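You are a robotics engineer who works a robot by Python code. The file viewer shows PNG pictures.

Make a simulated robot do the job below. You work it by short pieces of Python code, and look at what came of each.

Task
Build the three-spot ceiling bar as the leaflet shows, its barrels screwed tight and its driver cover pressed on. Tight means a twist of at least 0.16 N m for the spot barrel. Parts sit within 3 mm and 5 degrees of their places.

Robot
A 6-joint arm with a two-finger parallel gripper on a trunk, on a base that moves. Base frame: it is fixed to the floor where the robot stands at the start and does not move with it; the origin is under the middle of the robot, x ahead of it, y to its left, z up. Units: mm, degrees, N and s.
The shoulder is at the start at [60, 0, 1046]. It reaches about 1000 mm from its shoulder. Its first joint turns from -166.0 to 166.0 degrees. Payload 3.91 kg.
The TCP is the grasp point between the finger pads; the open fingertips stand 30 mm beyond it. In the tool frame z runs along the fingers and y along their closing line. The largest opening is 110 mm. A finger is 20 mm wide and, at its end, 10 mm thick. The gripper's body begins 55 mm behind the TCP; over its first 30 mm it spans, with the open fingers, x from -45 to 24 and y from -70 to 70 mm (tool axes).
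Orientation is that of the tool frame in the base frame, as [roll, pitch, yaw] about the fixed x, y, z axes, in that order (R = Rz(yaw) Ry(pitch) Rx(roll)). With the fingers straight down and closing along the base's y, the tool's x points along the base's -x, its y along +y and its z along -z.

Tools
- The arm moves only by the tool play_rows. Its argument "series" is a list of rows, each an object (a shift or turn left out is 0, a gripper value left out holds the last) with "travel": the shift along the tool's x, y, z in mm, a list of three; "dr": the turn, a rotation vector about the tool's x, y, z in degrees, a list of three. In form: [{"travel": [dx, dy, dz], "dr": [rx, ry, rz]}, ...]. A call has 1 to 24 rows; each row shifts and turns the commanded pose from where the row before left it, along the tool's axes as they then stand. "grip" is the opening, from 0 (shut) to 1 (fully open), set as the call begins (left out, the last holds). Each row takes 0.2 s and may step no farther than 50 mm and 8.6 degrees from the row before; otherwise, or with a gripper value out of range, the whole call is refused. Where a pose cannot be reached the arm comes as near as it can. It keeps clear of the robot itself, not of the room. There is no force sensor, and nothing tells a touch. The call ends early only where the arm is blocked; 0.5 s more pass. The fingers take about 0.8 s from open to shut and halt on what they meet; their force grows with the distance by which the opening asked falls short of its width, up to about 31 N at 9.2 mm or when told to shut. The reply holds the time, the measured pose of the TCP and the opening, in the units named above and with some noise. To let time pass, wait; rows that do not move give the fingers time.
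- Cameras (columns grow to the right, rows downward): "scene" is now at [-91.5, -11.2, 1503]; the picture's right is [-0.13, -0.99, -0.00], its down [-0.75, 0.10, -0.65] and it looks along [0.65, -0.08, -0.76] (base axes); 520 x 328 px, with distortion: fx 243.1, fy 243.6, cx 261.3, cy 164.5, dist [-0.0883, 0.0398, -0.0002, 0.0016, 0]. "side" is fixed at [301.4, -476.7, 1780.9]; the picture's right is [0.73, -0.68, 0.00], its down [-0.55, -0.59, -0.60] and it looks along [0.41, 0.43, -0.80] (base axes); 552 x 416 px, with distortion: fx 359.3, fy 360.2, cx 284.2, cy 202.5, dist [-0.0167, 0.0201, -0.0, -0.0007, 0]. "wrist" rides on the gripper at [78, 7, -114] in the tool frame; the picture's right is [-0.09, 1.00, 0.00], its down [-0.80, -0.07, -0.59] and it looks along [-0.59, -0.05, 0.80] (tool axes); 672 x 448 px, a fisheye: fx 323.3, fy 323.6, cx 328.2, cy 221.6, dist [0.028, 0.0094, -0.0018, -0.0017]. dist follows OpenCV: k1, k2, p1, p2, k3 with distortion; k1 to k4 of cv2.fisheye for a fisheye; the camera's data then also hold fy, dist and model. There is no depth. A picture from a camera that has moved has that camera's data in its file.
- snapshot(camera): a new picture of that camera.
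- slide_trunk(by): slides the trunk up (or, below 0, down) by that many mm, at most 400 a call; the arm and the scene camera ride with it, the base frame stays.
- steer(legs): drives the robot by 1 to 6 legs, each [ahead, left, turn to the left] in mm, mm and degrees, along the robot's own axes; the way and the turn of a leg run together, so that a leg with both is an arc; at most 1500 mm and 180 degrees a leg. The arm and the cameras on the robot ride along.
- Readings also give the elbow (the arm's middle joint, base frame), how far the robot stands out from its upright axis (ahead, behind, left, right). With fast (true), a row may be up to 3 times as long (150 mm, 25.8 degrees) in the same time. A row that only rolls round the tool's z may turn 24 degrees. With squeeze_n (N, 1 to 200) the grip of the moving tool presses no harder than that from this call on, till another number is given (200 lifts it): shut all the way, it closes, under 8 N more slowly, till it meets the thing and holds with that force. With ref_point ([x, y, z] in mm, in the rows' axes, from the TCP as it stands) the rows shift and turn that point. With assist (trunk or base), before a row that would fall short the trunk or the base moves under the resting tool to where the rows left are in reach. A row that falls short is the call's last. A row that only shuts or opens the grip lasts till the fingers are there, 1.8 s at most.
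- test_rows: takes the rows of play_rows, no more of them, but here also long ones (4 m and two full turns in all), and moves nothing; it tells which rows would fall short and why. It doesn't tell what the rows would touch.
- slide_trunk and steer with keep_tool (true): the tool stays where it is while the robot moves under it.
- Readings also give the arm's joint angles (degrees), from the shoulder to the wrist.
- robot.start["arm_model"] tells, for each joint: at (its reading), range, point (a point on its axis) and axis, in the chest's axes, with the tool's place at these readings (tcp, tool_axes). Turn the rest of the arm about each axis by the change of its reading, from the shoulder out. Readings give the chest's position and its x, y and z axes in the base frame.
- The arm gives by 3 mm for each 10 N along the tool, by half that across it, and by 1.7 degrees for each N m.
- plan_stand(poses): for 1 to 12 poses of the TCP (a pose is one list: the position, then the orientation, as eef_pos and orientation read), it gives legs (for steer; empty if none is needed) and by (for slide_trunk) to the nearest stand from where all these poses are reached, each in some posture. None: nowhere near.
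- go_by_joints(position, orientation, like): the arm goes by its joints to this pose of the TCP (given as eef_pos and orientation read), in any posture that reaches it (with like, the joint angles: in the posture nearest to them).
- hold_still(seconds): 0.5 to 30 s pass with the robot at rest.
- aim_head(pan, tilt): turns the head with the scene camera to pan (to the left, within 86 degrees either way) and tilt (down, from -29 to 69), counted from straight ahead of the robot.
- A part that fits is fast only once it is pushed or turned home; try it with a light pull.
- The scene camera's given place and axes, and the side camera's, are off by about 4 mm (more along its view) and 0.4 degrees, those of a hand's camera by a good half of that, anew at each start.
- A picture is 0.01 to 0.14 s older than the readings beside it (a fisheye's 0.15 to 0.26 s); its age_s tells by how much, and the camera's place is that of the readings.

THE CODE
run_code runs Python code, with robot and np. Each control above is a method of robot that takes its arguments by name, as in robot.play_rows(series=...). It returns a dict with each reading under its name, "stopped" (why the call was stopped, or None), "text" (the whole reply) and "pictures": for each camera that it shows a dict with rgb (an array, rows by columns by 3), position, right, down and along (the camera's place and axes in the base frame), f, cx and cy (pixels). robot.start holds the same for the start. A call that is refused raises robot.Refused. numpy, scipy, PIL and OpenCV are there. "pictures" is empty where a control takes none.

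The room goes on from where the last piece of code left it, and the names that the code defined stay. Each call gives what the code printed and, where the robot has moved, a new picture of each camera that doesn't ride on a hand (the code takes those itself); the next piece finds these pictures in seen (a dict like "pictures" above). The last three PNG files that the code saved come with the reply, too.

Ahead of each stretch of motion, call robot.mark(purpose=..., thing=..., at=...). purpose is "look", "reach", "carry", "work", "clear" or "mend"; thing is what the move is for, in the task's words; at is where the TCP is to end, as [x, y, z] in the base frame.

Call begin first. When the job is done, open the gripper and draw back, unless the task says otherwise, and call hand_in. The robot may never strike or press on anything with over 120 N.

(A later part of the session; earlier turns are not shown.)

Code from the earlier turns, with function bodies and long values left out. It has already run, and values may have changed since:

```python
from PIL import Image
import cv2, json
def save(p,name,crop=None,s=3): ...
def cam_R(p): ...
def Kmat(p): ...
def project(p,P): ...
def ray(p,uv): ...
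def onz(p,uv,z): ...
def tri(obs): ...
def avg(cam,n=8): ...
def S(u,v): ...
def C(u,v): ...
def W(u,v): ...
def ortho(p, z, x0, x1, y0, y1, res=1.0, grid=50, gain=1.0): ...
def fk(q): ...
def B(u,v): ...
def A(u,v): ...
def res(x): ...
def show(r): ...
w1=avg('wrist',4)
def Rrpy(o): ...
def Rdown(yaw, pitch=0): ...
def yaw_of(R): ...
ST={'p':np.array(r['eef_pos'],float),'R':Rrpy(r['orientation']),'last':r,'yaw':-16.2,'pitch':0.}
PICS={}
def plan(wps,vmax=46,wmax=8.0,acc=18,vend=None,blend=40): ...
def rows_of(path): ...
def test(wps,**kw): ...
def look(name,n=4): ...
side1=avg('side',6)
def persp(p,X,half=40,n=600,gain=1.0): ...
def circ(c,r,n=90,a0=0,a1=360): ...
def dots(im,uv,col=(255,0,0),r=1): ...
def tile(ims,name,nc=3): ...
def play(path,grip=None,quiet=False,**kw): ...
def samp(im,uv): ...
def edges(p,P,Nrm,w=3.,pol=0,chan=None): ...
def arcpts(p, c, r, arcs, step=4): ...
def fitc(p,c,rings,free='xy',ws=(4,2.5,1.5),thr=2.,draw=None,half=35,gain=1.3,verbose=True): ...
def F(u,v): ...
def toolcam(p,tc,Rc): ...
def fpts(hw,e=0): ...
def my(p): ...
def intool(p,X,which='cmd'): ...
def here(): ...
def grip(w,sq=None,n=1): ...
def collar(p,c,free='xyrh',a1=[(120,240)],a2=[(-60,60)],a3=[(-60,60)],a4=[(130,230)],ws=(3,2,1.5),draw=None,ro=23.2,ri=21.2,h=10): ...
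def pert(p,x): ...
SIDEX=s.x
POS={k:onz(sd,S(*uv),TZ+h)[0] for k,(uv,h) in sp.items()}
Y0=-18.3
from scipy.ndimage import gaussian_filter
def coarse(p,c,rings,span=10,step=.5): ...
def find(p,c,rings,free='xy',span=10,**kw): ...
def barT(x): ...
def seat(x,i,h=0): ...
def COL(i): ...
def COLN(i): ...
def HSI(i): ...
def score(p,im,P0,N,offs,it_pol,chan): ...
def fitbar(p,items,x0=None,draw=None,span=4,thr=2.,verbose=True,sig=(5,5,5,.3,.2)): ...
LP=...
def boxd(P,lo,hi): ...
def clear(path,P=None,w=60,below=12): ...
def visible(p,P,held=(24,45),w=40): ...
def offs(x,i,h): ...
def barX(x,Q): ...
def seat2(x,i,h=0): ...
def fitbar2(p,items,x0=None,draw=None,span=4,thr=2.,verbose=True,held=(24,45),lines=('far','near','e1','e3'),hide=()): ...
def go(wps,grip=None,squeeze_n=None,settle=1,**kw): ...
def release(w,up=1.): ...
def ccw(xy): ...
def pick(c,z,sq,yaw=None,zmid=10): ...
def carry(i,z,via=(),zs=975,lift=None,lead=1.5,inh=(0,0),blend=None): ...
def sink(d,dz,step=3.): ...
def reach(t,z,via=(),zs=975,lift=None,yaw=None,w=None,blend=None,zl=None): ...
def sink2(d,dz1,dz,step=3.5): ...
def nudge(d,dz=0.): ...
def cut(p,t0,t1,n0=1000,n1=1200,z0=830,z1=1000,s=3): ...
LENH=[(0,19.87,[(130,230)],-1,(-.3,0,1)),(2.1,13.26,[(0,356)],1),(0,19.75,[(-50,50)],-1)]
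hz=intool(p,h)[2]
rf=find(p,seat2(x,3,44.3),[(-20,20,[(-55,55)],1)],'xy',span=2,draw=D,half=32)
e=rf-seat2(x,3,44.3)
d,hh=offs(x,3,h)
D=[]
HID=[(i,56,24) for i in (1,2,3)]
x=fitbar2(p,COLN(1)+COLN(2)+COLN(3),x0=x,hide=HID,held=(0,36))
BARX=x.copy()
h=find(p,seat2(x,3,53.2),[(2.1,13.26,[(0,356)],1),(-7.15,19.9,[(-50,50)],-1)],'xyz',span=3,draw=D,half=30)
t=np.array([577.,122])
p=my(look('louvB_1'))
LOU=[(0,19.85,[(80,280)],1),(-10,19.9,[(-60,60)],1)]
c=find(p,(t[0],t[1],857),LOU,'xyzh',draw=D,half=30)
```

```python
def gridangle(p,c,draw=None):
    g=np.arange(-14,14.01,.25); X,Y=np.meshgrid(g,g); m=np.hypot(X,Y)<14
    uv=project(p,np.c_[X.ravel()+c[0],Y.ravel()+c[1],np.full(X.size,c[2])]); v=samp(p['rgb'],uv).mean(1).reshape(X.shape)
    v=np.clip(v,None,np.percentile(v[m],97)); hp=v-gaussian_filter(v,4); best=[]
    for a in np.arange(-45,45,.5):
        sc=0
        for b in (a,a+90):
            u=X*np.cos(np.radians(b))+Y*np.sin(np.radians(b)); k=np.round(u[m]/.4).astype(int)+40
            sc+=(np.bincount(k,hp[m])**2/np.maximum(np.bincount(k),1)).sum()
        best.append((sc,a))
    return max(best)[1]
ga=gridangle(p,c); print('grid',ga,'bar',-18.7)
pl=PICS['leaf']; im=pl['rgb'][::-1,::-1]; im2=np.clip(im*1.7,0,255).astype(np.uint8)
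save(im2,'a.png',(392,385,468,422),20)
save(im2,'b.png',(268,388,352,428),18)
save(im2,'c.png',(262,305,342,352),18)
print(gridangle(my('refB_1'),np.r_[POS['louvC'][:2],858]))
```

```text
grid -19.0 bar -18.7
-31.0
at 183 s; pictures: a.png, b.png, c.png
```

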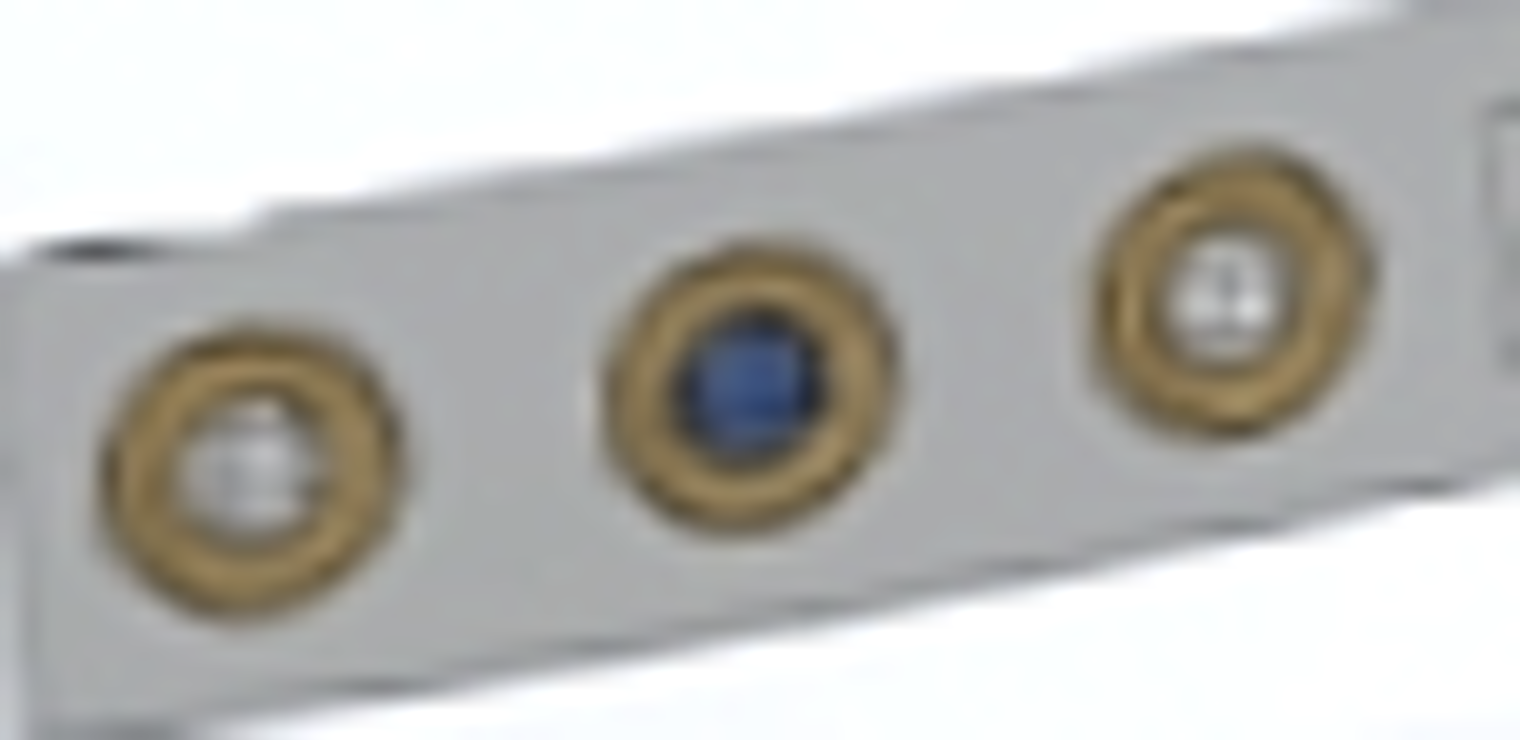

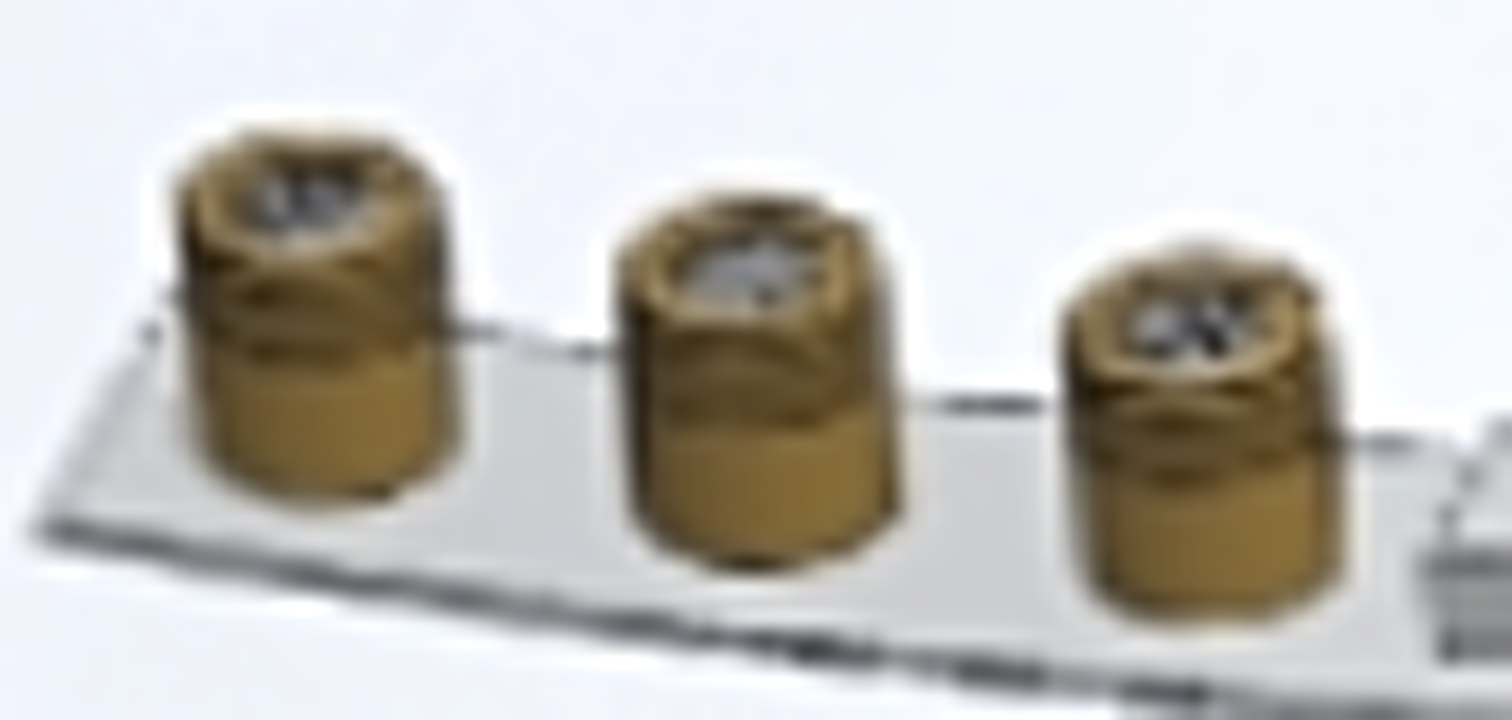

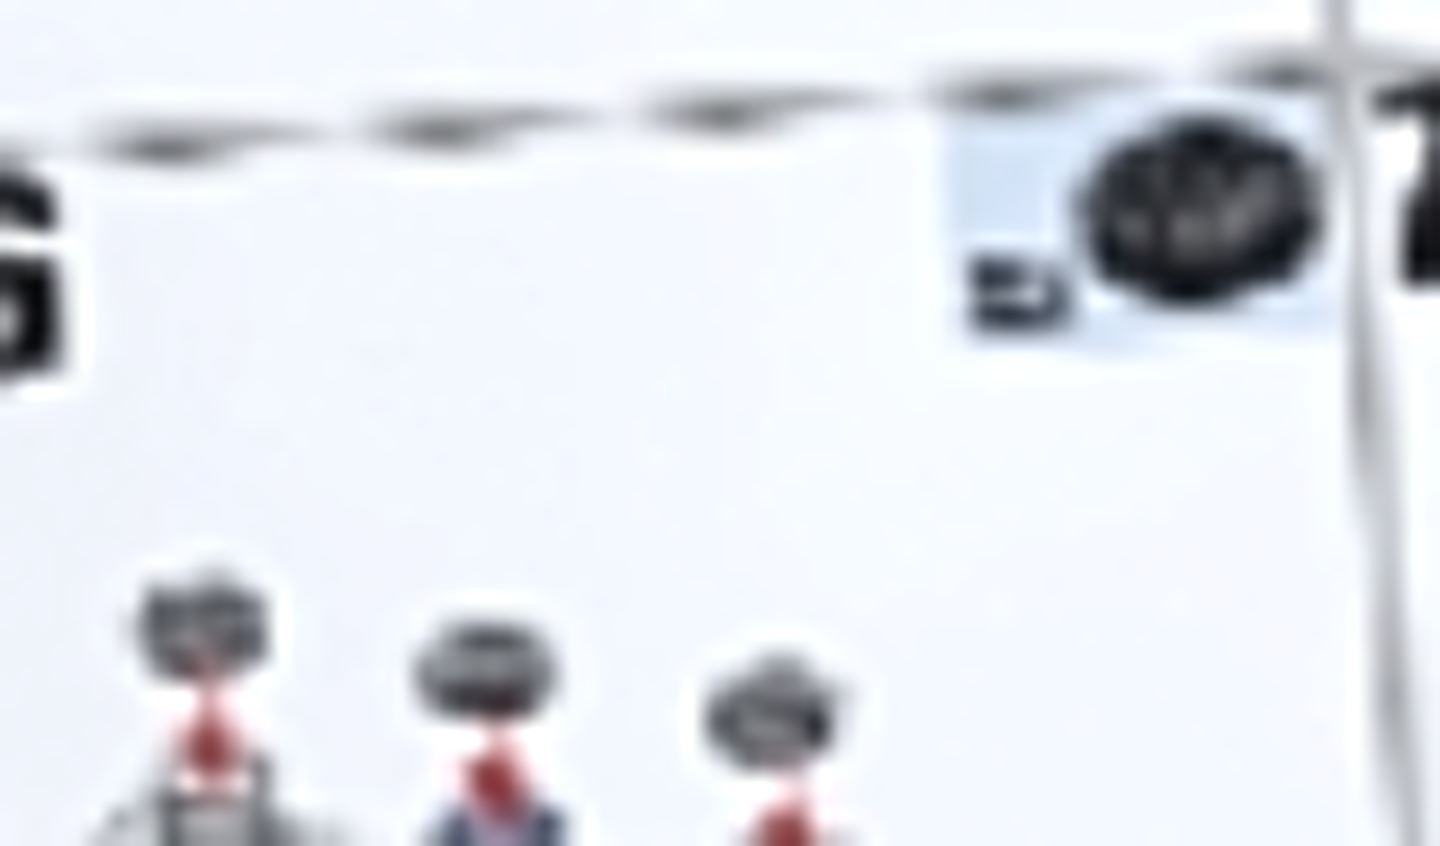

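```python
def carry(i,z,via=(),zs=975,lift=None,lead=0,inh=(0,0),blend=None,yaw=None):
    yaw=Y0 if yaw is None else yaw
    P=ST['p'].copy(); t=seat2(BARX,i,25)[:2]-np.array(inh)
    wp=[(P[0],P[1],zs if lift is None else lift,ST['yaw'],0)]+list(via)+[(t[0],t[1],zs,yaw,0),(t[0],t[1],z,yaw,0)]
    bl_=[40]+[90]*len(via)+[45] if blend is None else blend
    cl=clear(plan(wp,blend=bl_)); assert cl[0]>25,cl
    return go(wp,blend=bl_,vend=10,settle=2)
pick(c,879.6,20)
p=my(look('louvB_2')); D=[]
LOUH=[(0,19.85,[(128,232)],1),(-10.1,19.9,[(-55,55)],1)]
h=find(p,ST['p']+[0,0,-22.8],LOUH,'xyz',span=3,draw=D,half=30); hz=intool(p,h)[2]; print(intool(p,h)); ga=gridangle(p,h); print(ga)
hin=intool(p,h)
robot.mark(purpose='carry',thing='louvre 1',at=[583,-291,940])
carry(3,948,zs=980,lift=965,yaw=ST['yaw']+(-18.7-ga),blend=[40,28])
p=my(look('louv3_1')); save(p['rgb'][::-1,::-1],'w.png',s=2)
h=find(p,ST['p']+[0,0,-hz],LOUH,'xy',span=3,draw=D,half=30); print(intool(p,h))
x=fitbar2(p,COLN(2)+COLN(3),hide=HID,draw='b.png'); d,hh=offs(x,3,h)
D.append(persp(p,seat2(x,3,52),32,500,1.3)[0])
tile(D,'a.png')
```

```text
t 183.8 n 3 cmd [579.9 121.8 879.6 -48.    0. ] err [-0.9  0.9  1.1] [-0.07  0.07  0.1 ] w 59.6 q [-12.0, 28.8, 0.0, 136.7, -0.1, 14.5, 43.9] chest [321.4, 219.2, 1045.8] stop None
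t 185.3 n 1 cmd [579.9 121.8 879.6 -48.    0. ] err [0.1 1.5 0.7] [0.01 0.14 0.1 ] w 39.0 q [-12.2, 28.8, 0.0, 136.7, -0.1, 14.6, 44.0] chest [321.2, 219.2, 1045.8] stop None
fit [578.85 123.07 857.73] r [19.85 19.9 ] dz [  0.  -10.1] med 0.11 n 55
[ 1.69840921  0.08345314 21.87248168]
-19.0
t 189.2 n 16 cmd [ 583.2 -291.3  948.   -47.7    0. ] err [ 0.6 -0.4  2. ] [ 0.01  0.14 -0.2 ] w 39.0 q [44.2, 42.6, 0.0, 80.7, -0.2, 56.7, -12.4] chest [321.7, 217.4, 1046.8] stop None
fit [ 582.26 -290.03  926.13] r [19.85 19.9 ] dz [  0.  -10.1] med 0.1 n 52
[ 1.60713739  0.12570402 21.87248168]
bar [613.02, -196.62, 853.31, 18.32, -0.09, 0.26] res [((2, 0, 23.2), -0.1, 31), ((3, 0, 23.2), -0.1, 31), ('far', -0.01, 41), ('near', 0.1, 61), ('e3', -0.02, 16)]
offset [-0.33 -1.52] height over bar 72.67
at 189 s; pictures: scene, side, w.png, b.png, a.png
```

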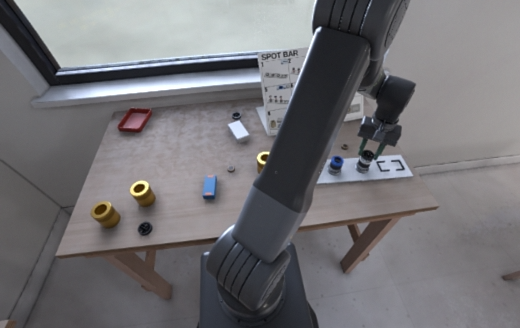

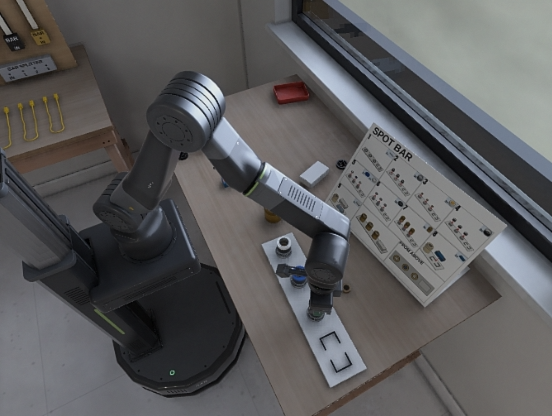

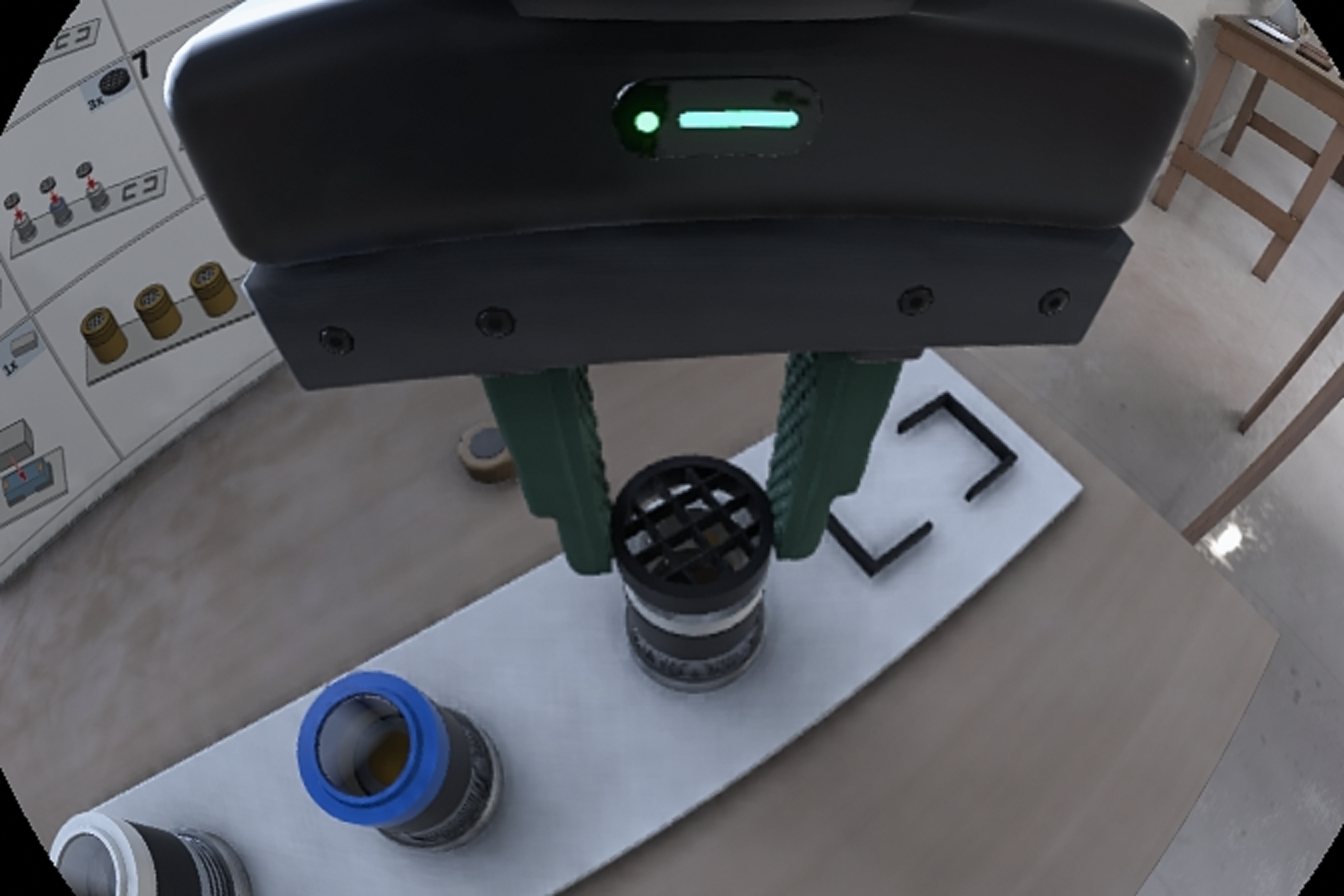

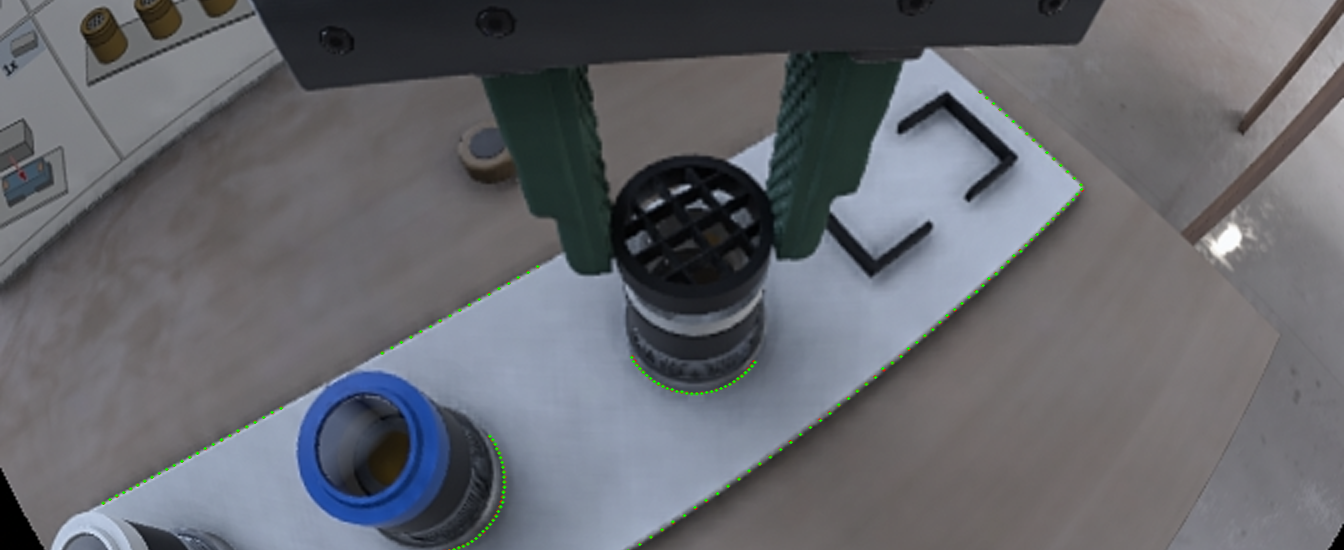

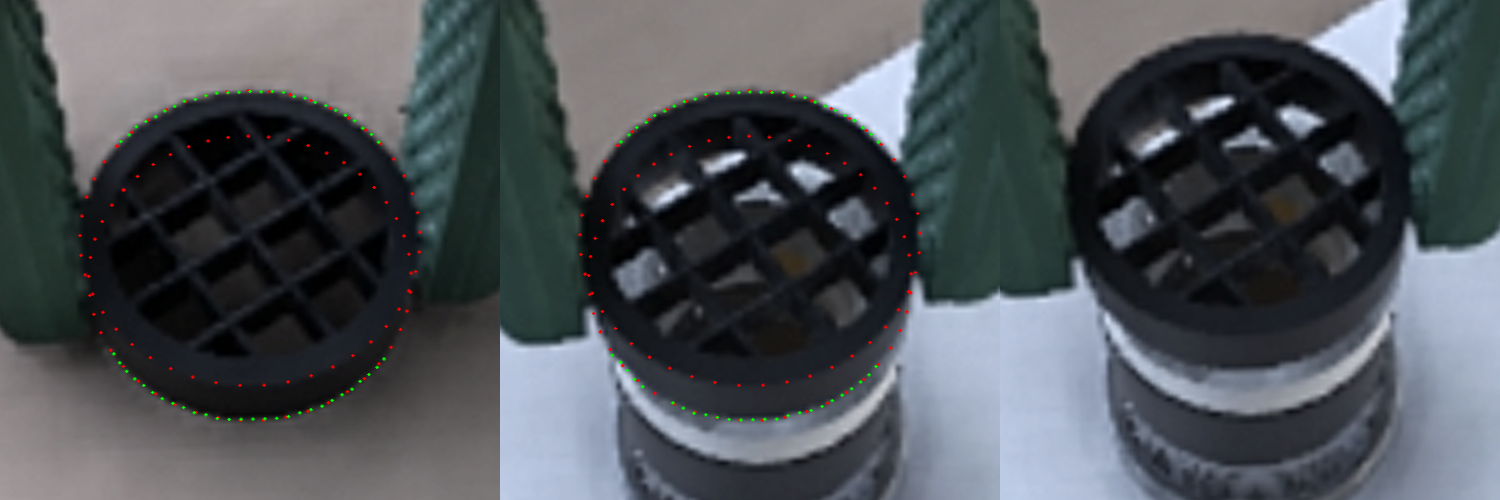

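```python
lf_=find(p,seat2(x,3,53.6),[(-7.15,19.9,[(-55,55)],-1)],'xy',span=2); e=lf_-seat2(x,3,53.6); print('lens off seat',e)
sink2(d+.5*e[:2]-np.array([.4,.6]),3,hh-63.4)
p=my(look('louv3_2')); D=[]
h=find(p,ST['p']+[0,0,-hz],LOUH,'xy',span=3,draw=D,half=34); print(intool(p,h))
x=fitbar2(p,COLN(2)+COLN(3),x0=x,hide=HID); d,hh=offs(x,3,h)
D.append(persp(p,seat2(x,3,50),32,500,1.3)[0])
tile(D,'a.png',2)
```

```text
fit [ 582.01 -291.17  907.06] r [19.9] dz [-7.15] med 0.1 n 28
lens off seat [0.17076719 0.38905016 0.        ]
t 190.4 n 5 cmd [ 582.6 -293.2  938.7  -47.7    0. ] err [-0.6  0.6  1.2] [ 0.01  0.14 -0.2 ] w 39.0 q [44.4, 43.7, 0.0, 80.8, -0.2, 55.5, -12.6] chest [321.8, 217.3, 1046.7] stop None
fit [ 581.69 -291.89  916.86] r [19.85 19.9 ] dz [  0.  -10.1] med 0.19 n 55
[ 1.61364299  0.22623984 21.87248168]
bar [613.89, -197.1, 851.98, 18.3, -0.04, 0.28] res [((2, 0, 23.2), -0.0, 31), ((3, 0, 23.2), -0.1, 31), ('far', -0.0, 38), ('near', 0.0, 61), ('e3', -0.0, 14)]
offset [ 1.12 -0.21] height over bar 64.82
at 190 s; pictures: scene, side, a.png
```

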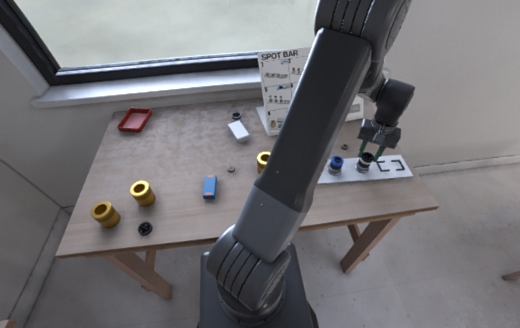

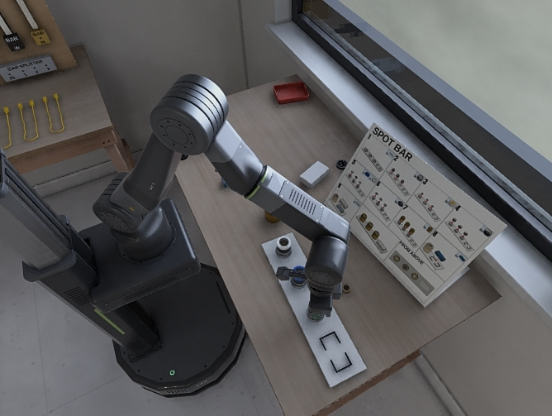

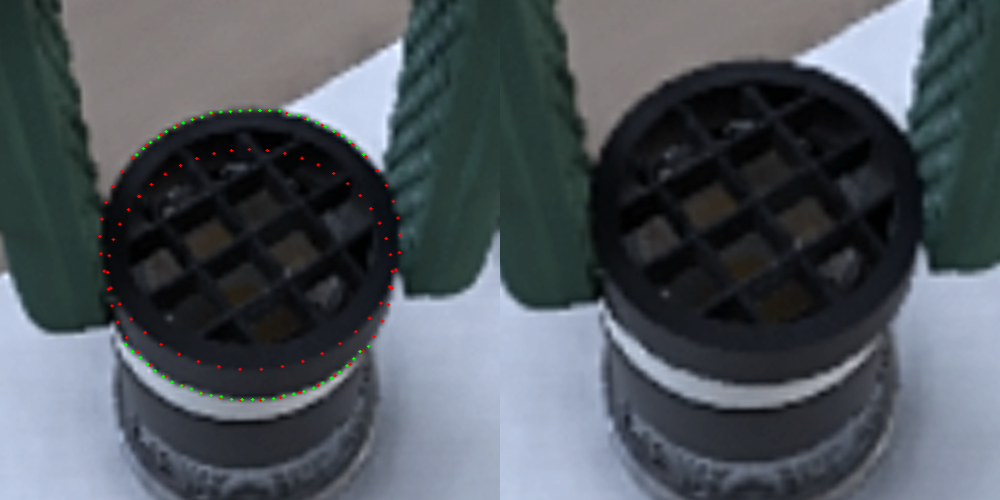

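```python
nudge([.9,0.],-.6)
p=my(look('louv3_3')); D=[]
h=find(p,ST['p']+[0,0,-hz],LOUH,'xy',span=3); print(intool(p,h))
x=fitbar2(p,COLN(2)+COLN(3),x0=x,hide=HID); d,hh=offs(x,3,h)
robot.mark(purpose='clear',thing='louvre 1',at=[583,-293,985])
release(60,1.2)
p=my(look('louv3_4'))
HID=[(1,56,24),(2,56,24),(3,65,24)]
x=fitbar2(p,COLN(2)+COLN(3),x0=x,hide=HID,held=(0,36))
h=find(p,seat2(x,3,64),[(0,19.85,[(80,280)],1),(-10.1,19.9,[(-55,55)],1)],'xyz',span=3,draw=D,half=34); offs(x,3,h)
D.append(persp(p,seat2(x,3,50),32,500,1.3)[0])
tile(D,'a.png',2)
t=POS['louvC']
for yw in (-30.6,-18.3,-60,-90,-120.6):
    wp=[(583,-293,990,-47.7,0),(790,50,990,(yw-47)/2,0),(t[0]-30,t[1]+45,975,yw,0),(t[0],t[1],940,yw,0),(t[0],t[1],880,yw,0)]
    print(yw,clear(plan(wp,blend=[40,90,40,20])))
```

```text
t 191.1 n 3 cmd [ 583.5 -293.2  938.1  -47.7    0. ] err [-1.5  0.6  1.8] [ 0.01  0.14 -0.2 ] w 39.0 q [44.4, 43.7, 0.0, 80.8, -0.2, 55.5, -12.6] chest [321.8, 217.3, 1046.7] stop None
fit [ 582.57 -291.94  916.26] r [19.85 19.9 ] dz [  0.  -10.1] med 0.11 n 55
[ 1.58960115  0.17793951 21.87248168]
bar [615.1, -197.33, 852.41, 18.3, -0.04, 0.28] res [((2, 0, 23.2), 0.01, 31), ((3, 0, 23.2), -0.09, 31), ('far', -0.01, 37), ('near', 0.02, 61), ('e3', -0.01, 14)]
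offset [ 1.44 -0.39] height over bar 63.78
t 192.3 n 3 cmd [ 583.5 -293.2  939.3  -47.7    0. ] err [-0.7 -0.3 -0. ] [ 0.08  0.21 -0.2 ] w 60.1 q [44.4, 43.8, 0.0, 80.5, -0.2, 55.8, -12.6] chest [321.8, 217.3, 1046.7] stop None
bar [614.72, -196.31, 853.28, 18.32, -0.11, 0.31] res [((2, 0, 23.2), -0.01, 31), ((3, 0, 23.2), -0.1, 31), ('far', -0.0, 48), ('near', 0.11, 61), ('e3', -0.06, 11)]
fit [ 582.86 -291.68  916.2 ] r [19.85 19.9 ] dz [  0.  -10.1] med 0.19 n 79
offset [0.78 0.44] height over bar 62.74
-30.6 (np.float64(21.3), 'body2', array([1024.,   12.,  933.]))
-18.3 (np.float64(21.5), 'body2', array([1024.,   12.,  933.]))
-60 (np.float64(8.9), 'body2', array([1024.,   12.,  933.]))
-90 (np.float64(33.9), 'wrist', array([1025.,   10.,  880.]))
-120.6 (np.float64(34.6), 'wrist', array([1025.,   10.,  898.]))
at 192 s; pictures: scene, side, a.png
```

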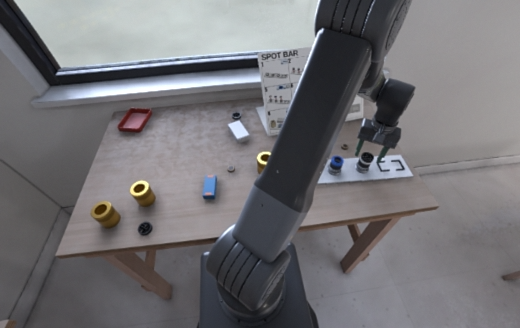

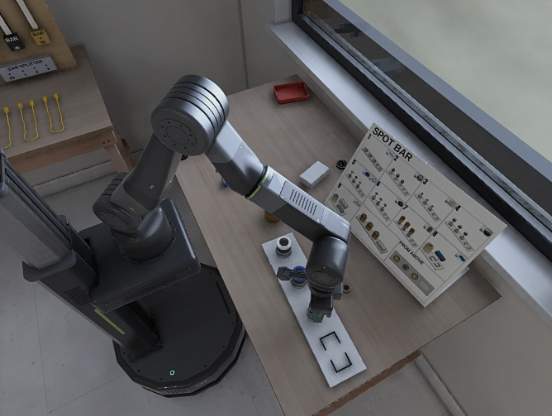

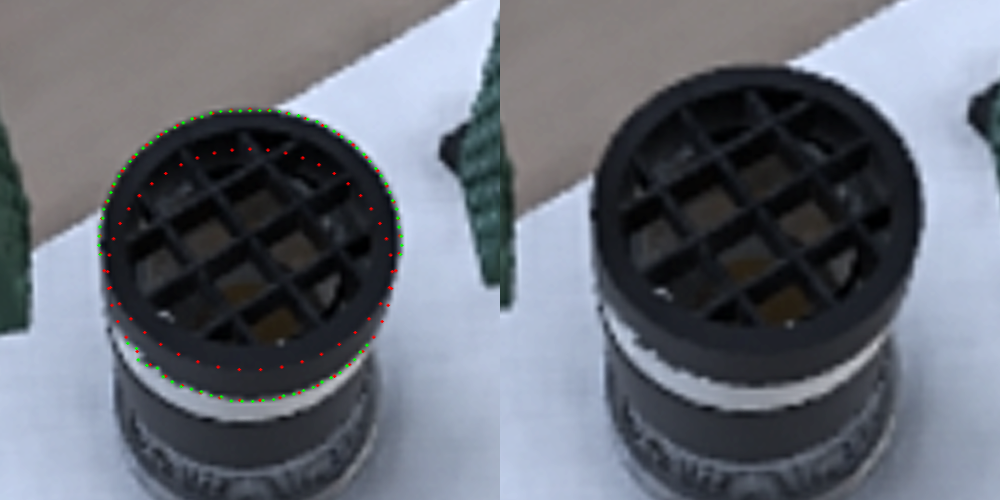

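```python
sn=pert(avg('side',3),SIDEX); sc_=avg('scene',3)
def boxlines(lo,hi):
    L=[]
    for ax in range(3):
        for a in (0,1):
            for b in (0,1):
                o=[i for i in range(3) if i!=ax]; P=np.zeros((25,3)); P[:,ax]=np.linspace(lo[ax],hi[ax],25); P[:,o[0]]=(lo,hi)[a][o[0]]; P[:,o[1]]=(lo,hi)[b][o[1]]; L.append(P)
    return np.vstack(L)
ims=[]
for cam,P_,R_ in ((sn,ST['p'],ST['R']),(sc_,ST['p'],ST['R']),(pert(side1,SIDEX),w1['cmd'][0],w1['cmd'][1])):
    im,f=persp(cam,P_+[0,0,120],190,700,1.7)
    for lo,hi,col in (((-50,-80,-140),(45,80,-85),(255,0,0)),((-45,-72,-85),(26,72,-55),(255,255,0))):
        dots(im,f(P_+boxlines(lo,hi)@R_.T),col)
    for z in (140,205,260): dots(im,f(circ(P_+[0,0,z],55)),(0,255,0))
    ims.append(im)
tile(ims,'a.png')
Q=np.array([P for P in LP]); print(LP[np.argmin(np.linalg.norm(LP-[1025,10,1100],axis=1))])
im=cv2.resize(my('refA_1')['rgb'],None,fx=2,fy=2); dots(im,project(my('refA_1'),LP[:30])*2+.5)
im2=cv2.resize(my('blue_1')['rgb'],None,fx=2,fy=2); dots(im2,project(my('blue_1'),LP[:30])*2+.5)
im3=cv2.resize(my('leaf')['rgb'],None,fx=2,fy=2); dots(im3,project(my('leaf'),LP[:30])*2+.5)
Image.fromarray(np.hstack([im[::-1,::-1][:500,1000:],im2[::-1,::-1][:500,1000:],im3[::-1,::-1][396:,200:544]])).save('b.png')
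```

```text
[ 998.14594207  -83.02963345 1106.22073727]
at 192 s; pictures: b.png
```

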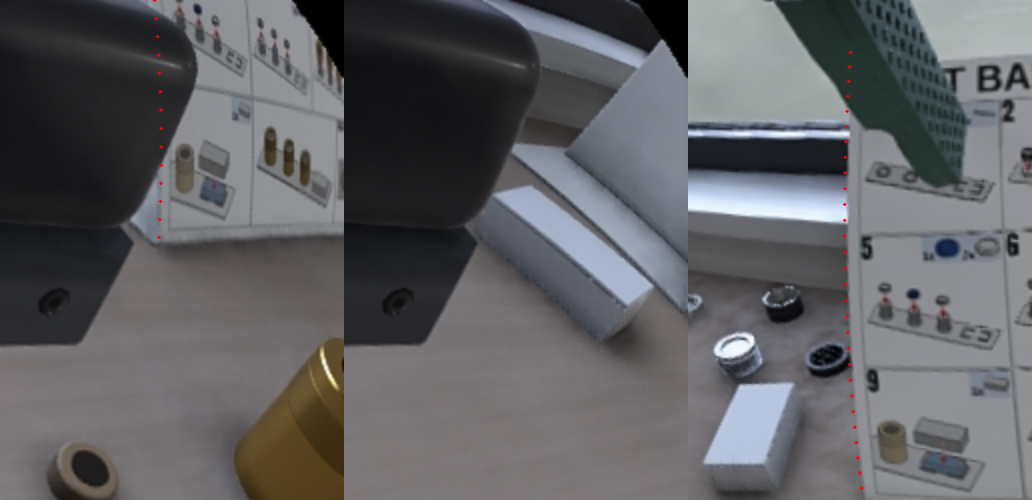

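View /workdir/runs/start0/a.png

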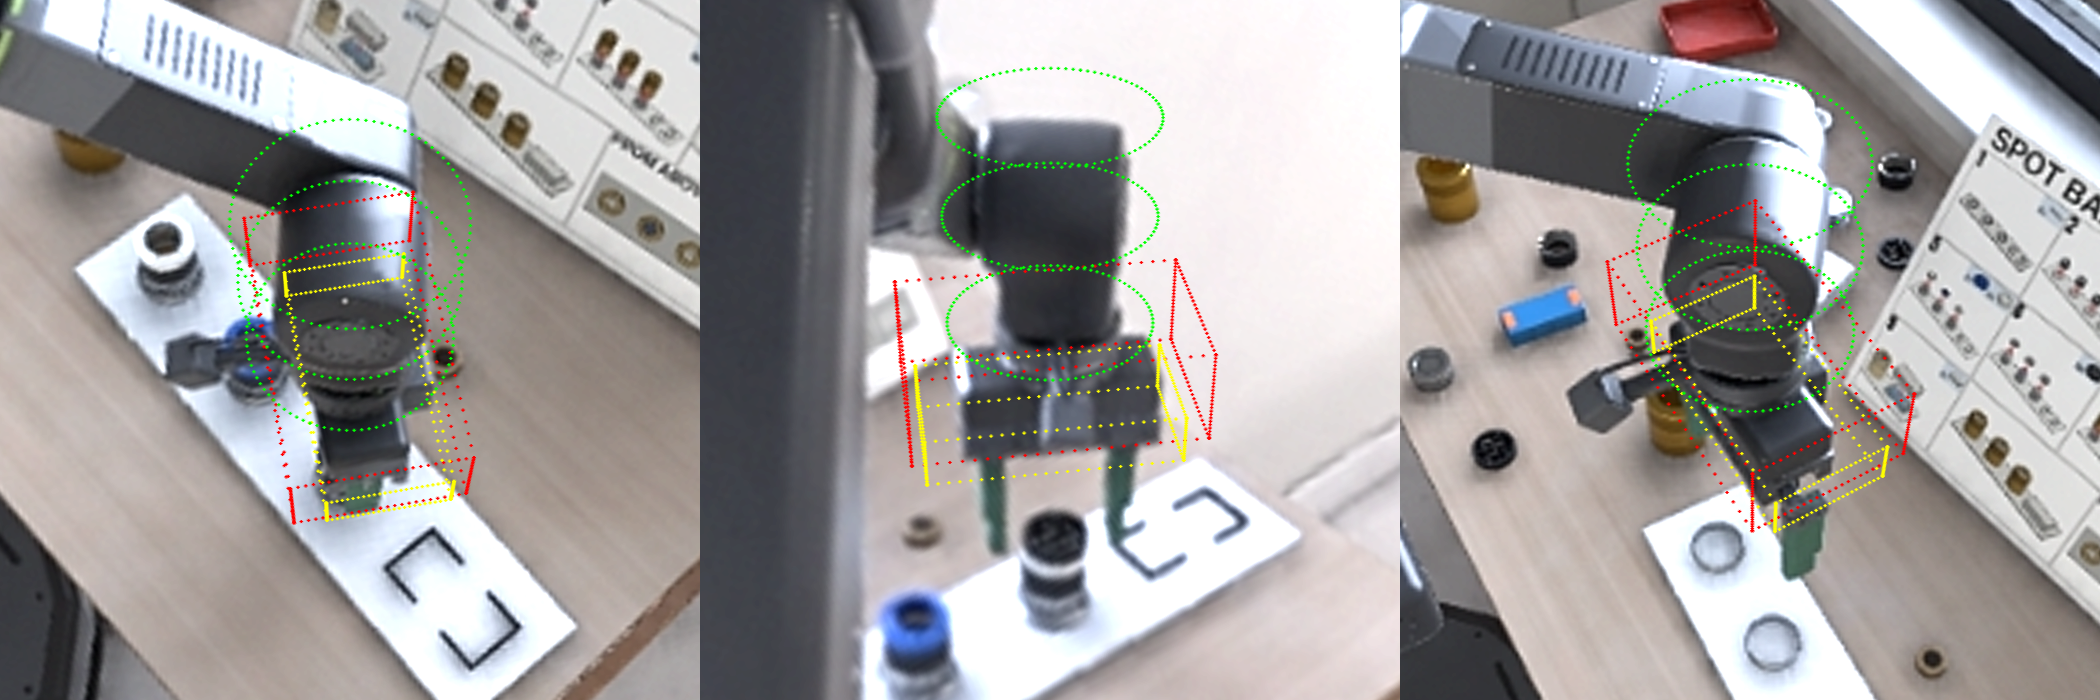

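```python
def clear(path,P=None,w=60,below=12):
    P=LP if P is None else P; best=(1e9,)
    path=[here()]+list(path); path=[a+(b-a)*t for a,b in zip(path,path[1:]) for t in (.33,.66,1)]
    for q in path:
        T=(P-q[:3])@Rdown(q[3],q[4])
        for nm,lo,hi in (('fing',(-14,-w/2-20,-55),(14,w/2+20,30+below)),('body',(-45,-62,-85),(26,62,-55)),('body2',(-47,-62,-130),(30,62,-85)),('wrist',(-45,-45,-250),(45,45,-130)),('cam',(45,-18,-150),(105,35,-95))):
            d=boxd(T,lo,hi)
            if d<best[0]: best=(round(d,1),nm,q[:3].round(0))
    return best
BARX[:2]=x[:2]
t=POS['louvC']; P=ST['p'].copy(); yw=-30.6
wp=[(P[0],P[1],990,ST['yaw'],0),(780,50,985,-36,0),(t[0]-20,t[1]+35,960,yw,0),(t[0],t[1],925,yw,0),(t[0],t[1],898,yw,0)]
bl_=[35,90,40,15]; cl=clear(plan(wp,blend=bl_)); print(cl); assert cl[0]>28
robot.mark(purpose='reach',thing='louvre 2',at=[t[0],t[1],880])
go(wp,blend=bl_,settle=2)
p=my(look('louvC_1')); save(p['rgb'][::-1,::-1],'w.png',s=2); D=[]
LOU=[(0,19.85,[(80,280)],1),(-10.1,19.9,[(-60,60)],1)]
c=find(p,(t[0],t[1],858),LOU,'xyz',draw=D,half=30); print(gridangle(p,c))
tile(D,'a.png',1)
```

```text
(np.float64(44.3), 'body2', array([1025.,   10.,  915.]))
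t 196.8 n 19 cmd [1025.2    9.8  898.   -30.6    0. ] err [-1.8  0.4  2.2] [-0.04  0.14  0.2 ] w 60.1 q [-5.2, 61.9, 0.0, 51.0, -0.2, 67.3, 19.5] chest [323.3, 218.1, 1045.9] stop None
fit [1028.99    9.14  856.2 ] r [19.85 19.9 ] dz [  0.  -10.1] med 0.1 n 82
-31.5
at 197 s; pictures: scene, side, w.png, a.png
```

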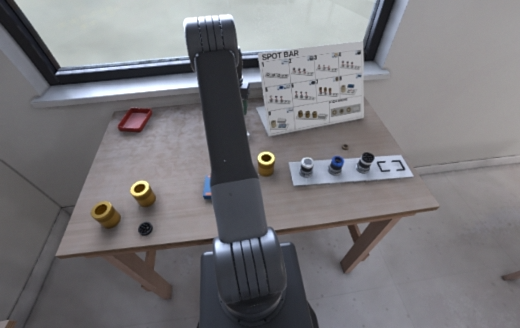

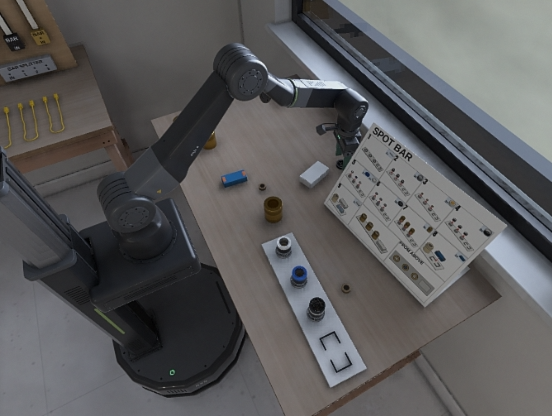

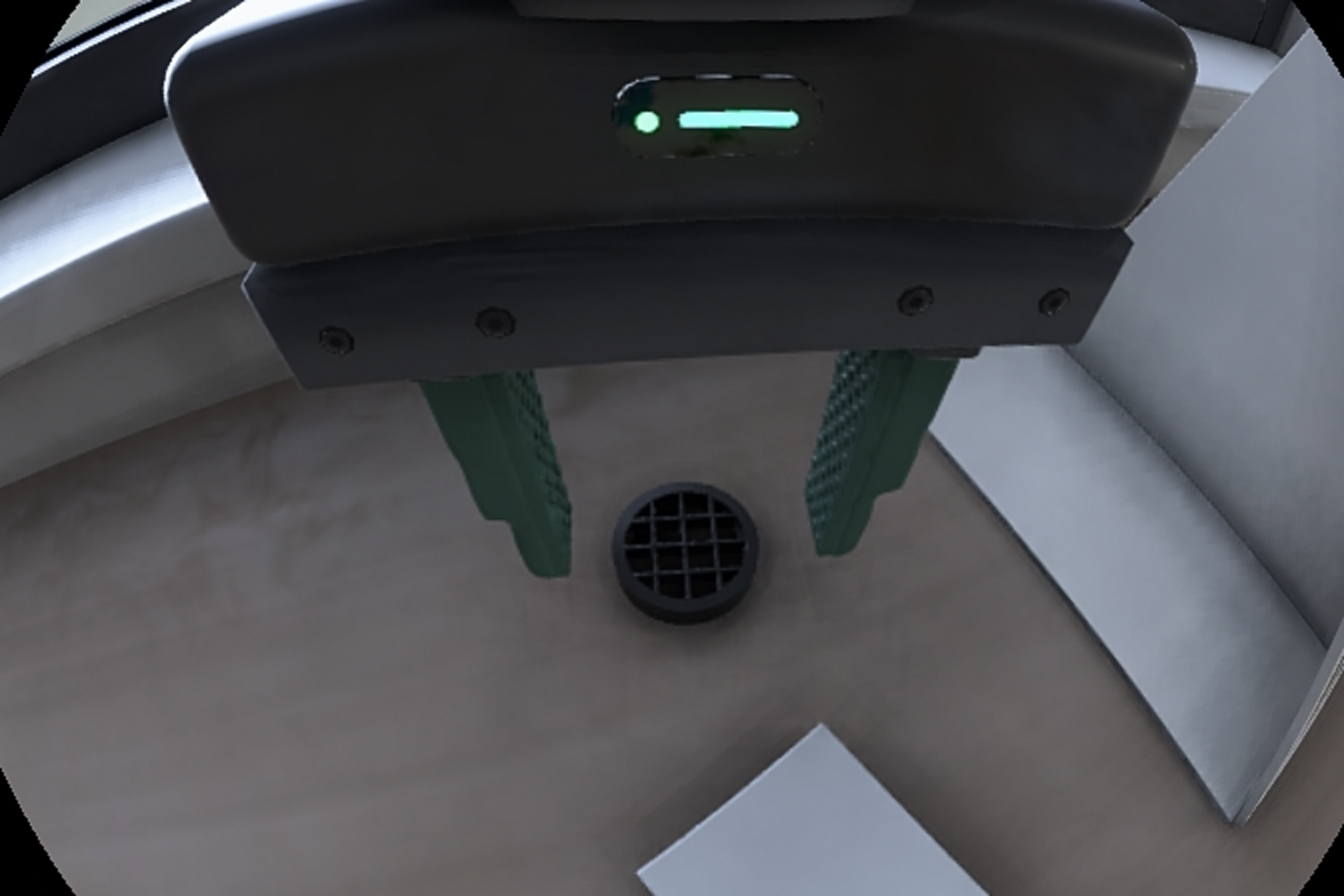

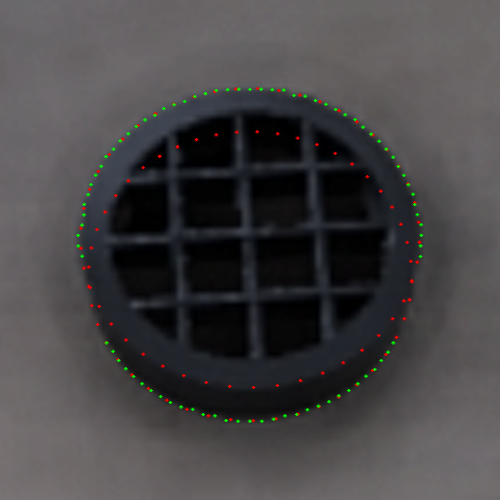

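```python
pick(c,879.2,20)
p=my(look('louvC_2')); D=[]
h=find(p,ST['p']+[0,0,-22.8],LOUH,'xyz',span=3); hz=(intool(p,h)[2]+23)/2; print(intool(p,h)); ga=gridangle(p,h); print(ga)
P=ST['p'].copy(); t=seat2(BARX,2,25); yw=ST['yaw']+(-18.7-ga)
wp=[(P[0],P[1],925,ST['yaw'],0),(P[0]-25,P[1]+35,965,ST['yaw'],0),(780,50,990,-24,0),(t[0],t[1],985,yw,0),(t[0],t[1],948,yw,0)]
bl_=[15,40,90,30]; cl=clear(plan(wp,blend=bl_)); print(cl); assert cl[0]>28
robot.mark(purpose='carry',thing='louvre 2',at=[t[0],t[1],940])
go(wp,blend=bl_,settle=2,vend=10)
p=my(look('louv2_1'))
h=find(p,ST['p']+[0,0,-hz],LOUH[:1]+[(-10.1,19.9,[(-55,55)],0)],'xy',span=3,draw=D,half=30); print(intool(p,h))
x=fitbar2(p,COLN(1)+COLN(2)+COLN(3),hide=HID); d,hh=offs(x,2,h)
lf_=find(p,seat2(x,2,53.2),[(-7.4,19.9,[(-55,55)],1,(1,0,-1))],'xy',span=2,draw=D,half=30); e=lf_-seat2(x,2,53.2); print('lens off seat',e)
D.append(persp(p,seat2(x,3,42),40,500,1.3)[0])
tile(D,'a.png')
```

```text
t 197.8 n 3 cmd [1029.     9.1  879.2  -30.6    0. ] err [-0.3  2.7  2.3] [-0.04  0.14  0.2 ] w 60.1 q [-5.3, 63.9, 0.0, 50.2, -0.2, 66.0, 19.6] chest [323.4, 218.1, 1045.9] stop None
t 199.2 n 1 cmd [1029.     9.1  879.2  -30.6    0. ] err [-1.9  0.8  1.7] [0.14 0.04 0.2 ] w 39.3 q [-5.1, 63.7, 0.0, 50.4, 0.1, 65.8, 19.3] chest [323.4, 218.1, 1045.9] stop None
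fit [1029.04    9.15  857.15] r [19.85 19.9 ] dz [  0.  -10.1] med 0.1 n 55
[-0.03971752  0.03528786 22.05422184]
-31.0
(np.float64(44.6), 'body2', array([1025.,   14.,  930.]))
t 203.9 n 18 cmd [ 614.9 -196.2  948.   -18.3    0. ] err [-1.3  1.2  1.9] [ 0.06  0.19 -0.3 ] w 39.3 q [34.9, 35.8, 0.0, 93.8, -0.2, 50.3, -32.5] chest [321.1, 218.1, 1045.9] stop None
fit [ 615.18 -196.38  925.47] r [19.85 19.9 ] dz [  0.  -10.1] med 0.18 n 54
[-0.32717286 -0.0636212  22.52711092]
bar [614.7, -196.34, 853.48, 18.33, -0.17, 0.28] res [((1, 0, 23.2), 0.27, 29), ((2, 0, 23.2), -0.38, 27), ((3, 0, 23.2), 0.34, 29), ('far', 0.1, 34), ('near', -0.0, 102), ('e1', 0.32, 12), ('e3', 0.1, 21)]
offset [-0.09  0.13] height over bar 72.0
fit [ 614.38 -196.37  906.68] r [19.9] dz [-7.4] med 0.08 n 28
lens off seat [-0.61659289 -0.10076844  0.        ]
at 204 s; pictures: scene, side, a.png
```

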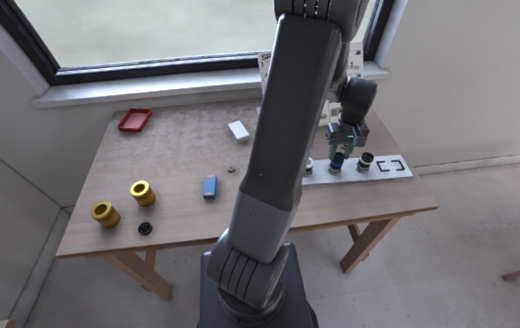

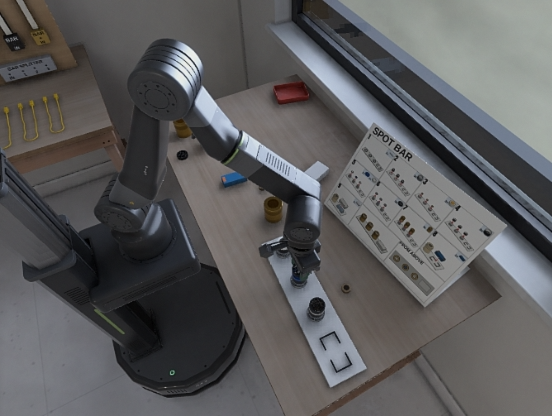

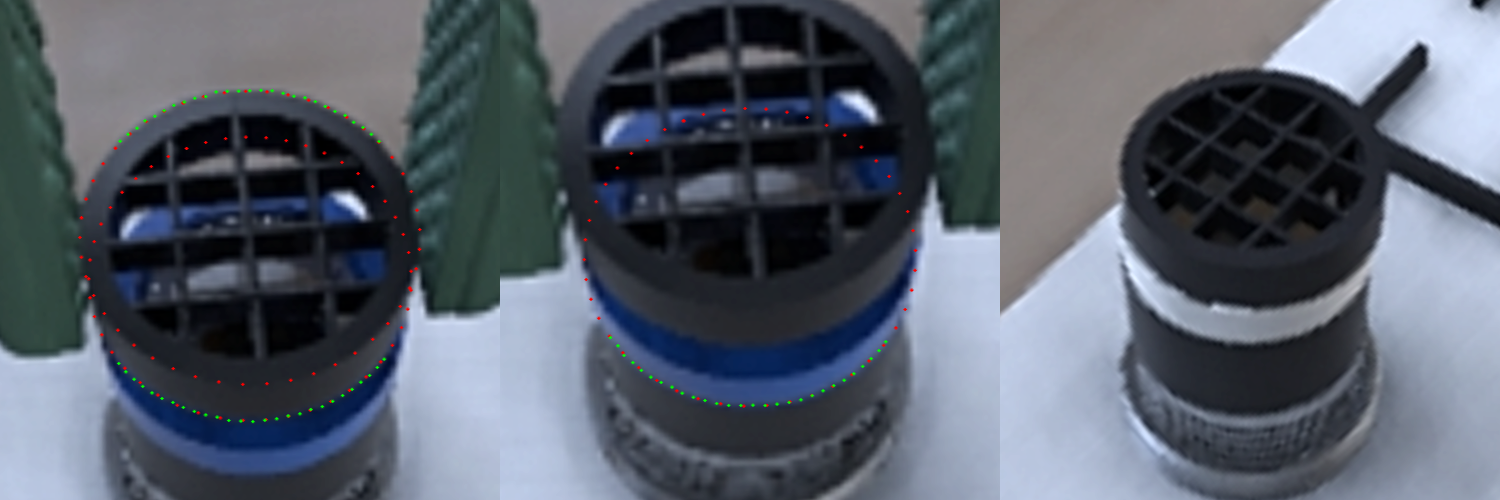

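```python
sink2(d+.5*e[:2]-np.array([.4,.5]),3,hh-63.2)
p=my(look('louv2_2')); D=[]
LOUH2=LOUH[:1]+[(-10.1,19.9,[(-55,55)],0)]
h=find(p,ST['p']+[0,0,-hz],LOUH2,'xy',span=3,draw=D,half=34); print(intool(p,h))
x=fitbar2(p,COLN(1)+COLN(2)+COLN(3),x0=x,hide=HID); d,hh=offs(x,2,h); BARX=x.copy()
D.append(persp(p,seat2(x,2,50),32,500,1.3)[0])
tile(D,'a.png',2)
```

```text
t 205.0 n 5 cmd [ 614.1 -196.6  939.2  -18.3    0. ] err [-0.9  0.   2.7] [ 0.19  0.25 -0.2 ] w 39.3 q [35.1, 36.8, 0.0, 94.2, -0.2, 49.1, -32.6] chest [321.1, 218.1, 1045.9] stop None
fit [ 613.68 -196.45  916.68] r [19.85 19.9 ] dz [  0.  -10.1] med 0.32 n 51
[ 0.45849302  0.04228387 22.52711092]
bar [614.5, -196.7, 851.43, 18.35, -0.19, 0.31] res [((1, 0, 23.2), 0.36, 31), ((2, 0, 23.2), -0.29, 28), ((3, 0, 23.2), 0.31, 28), ('far', 0.02, 31), ('near', -0.06, 100), ('e1', 0.52, 12), ('e3', 0.14, 18)]
offset [ 1.22 -0.15] height over bar 65.24
at 205 s; pictures: scene, side, a.png
```

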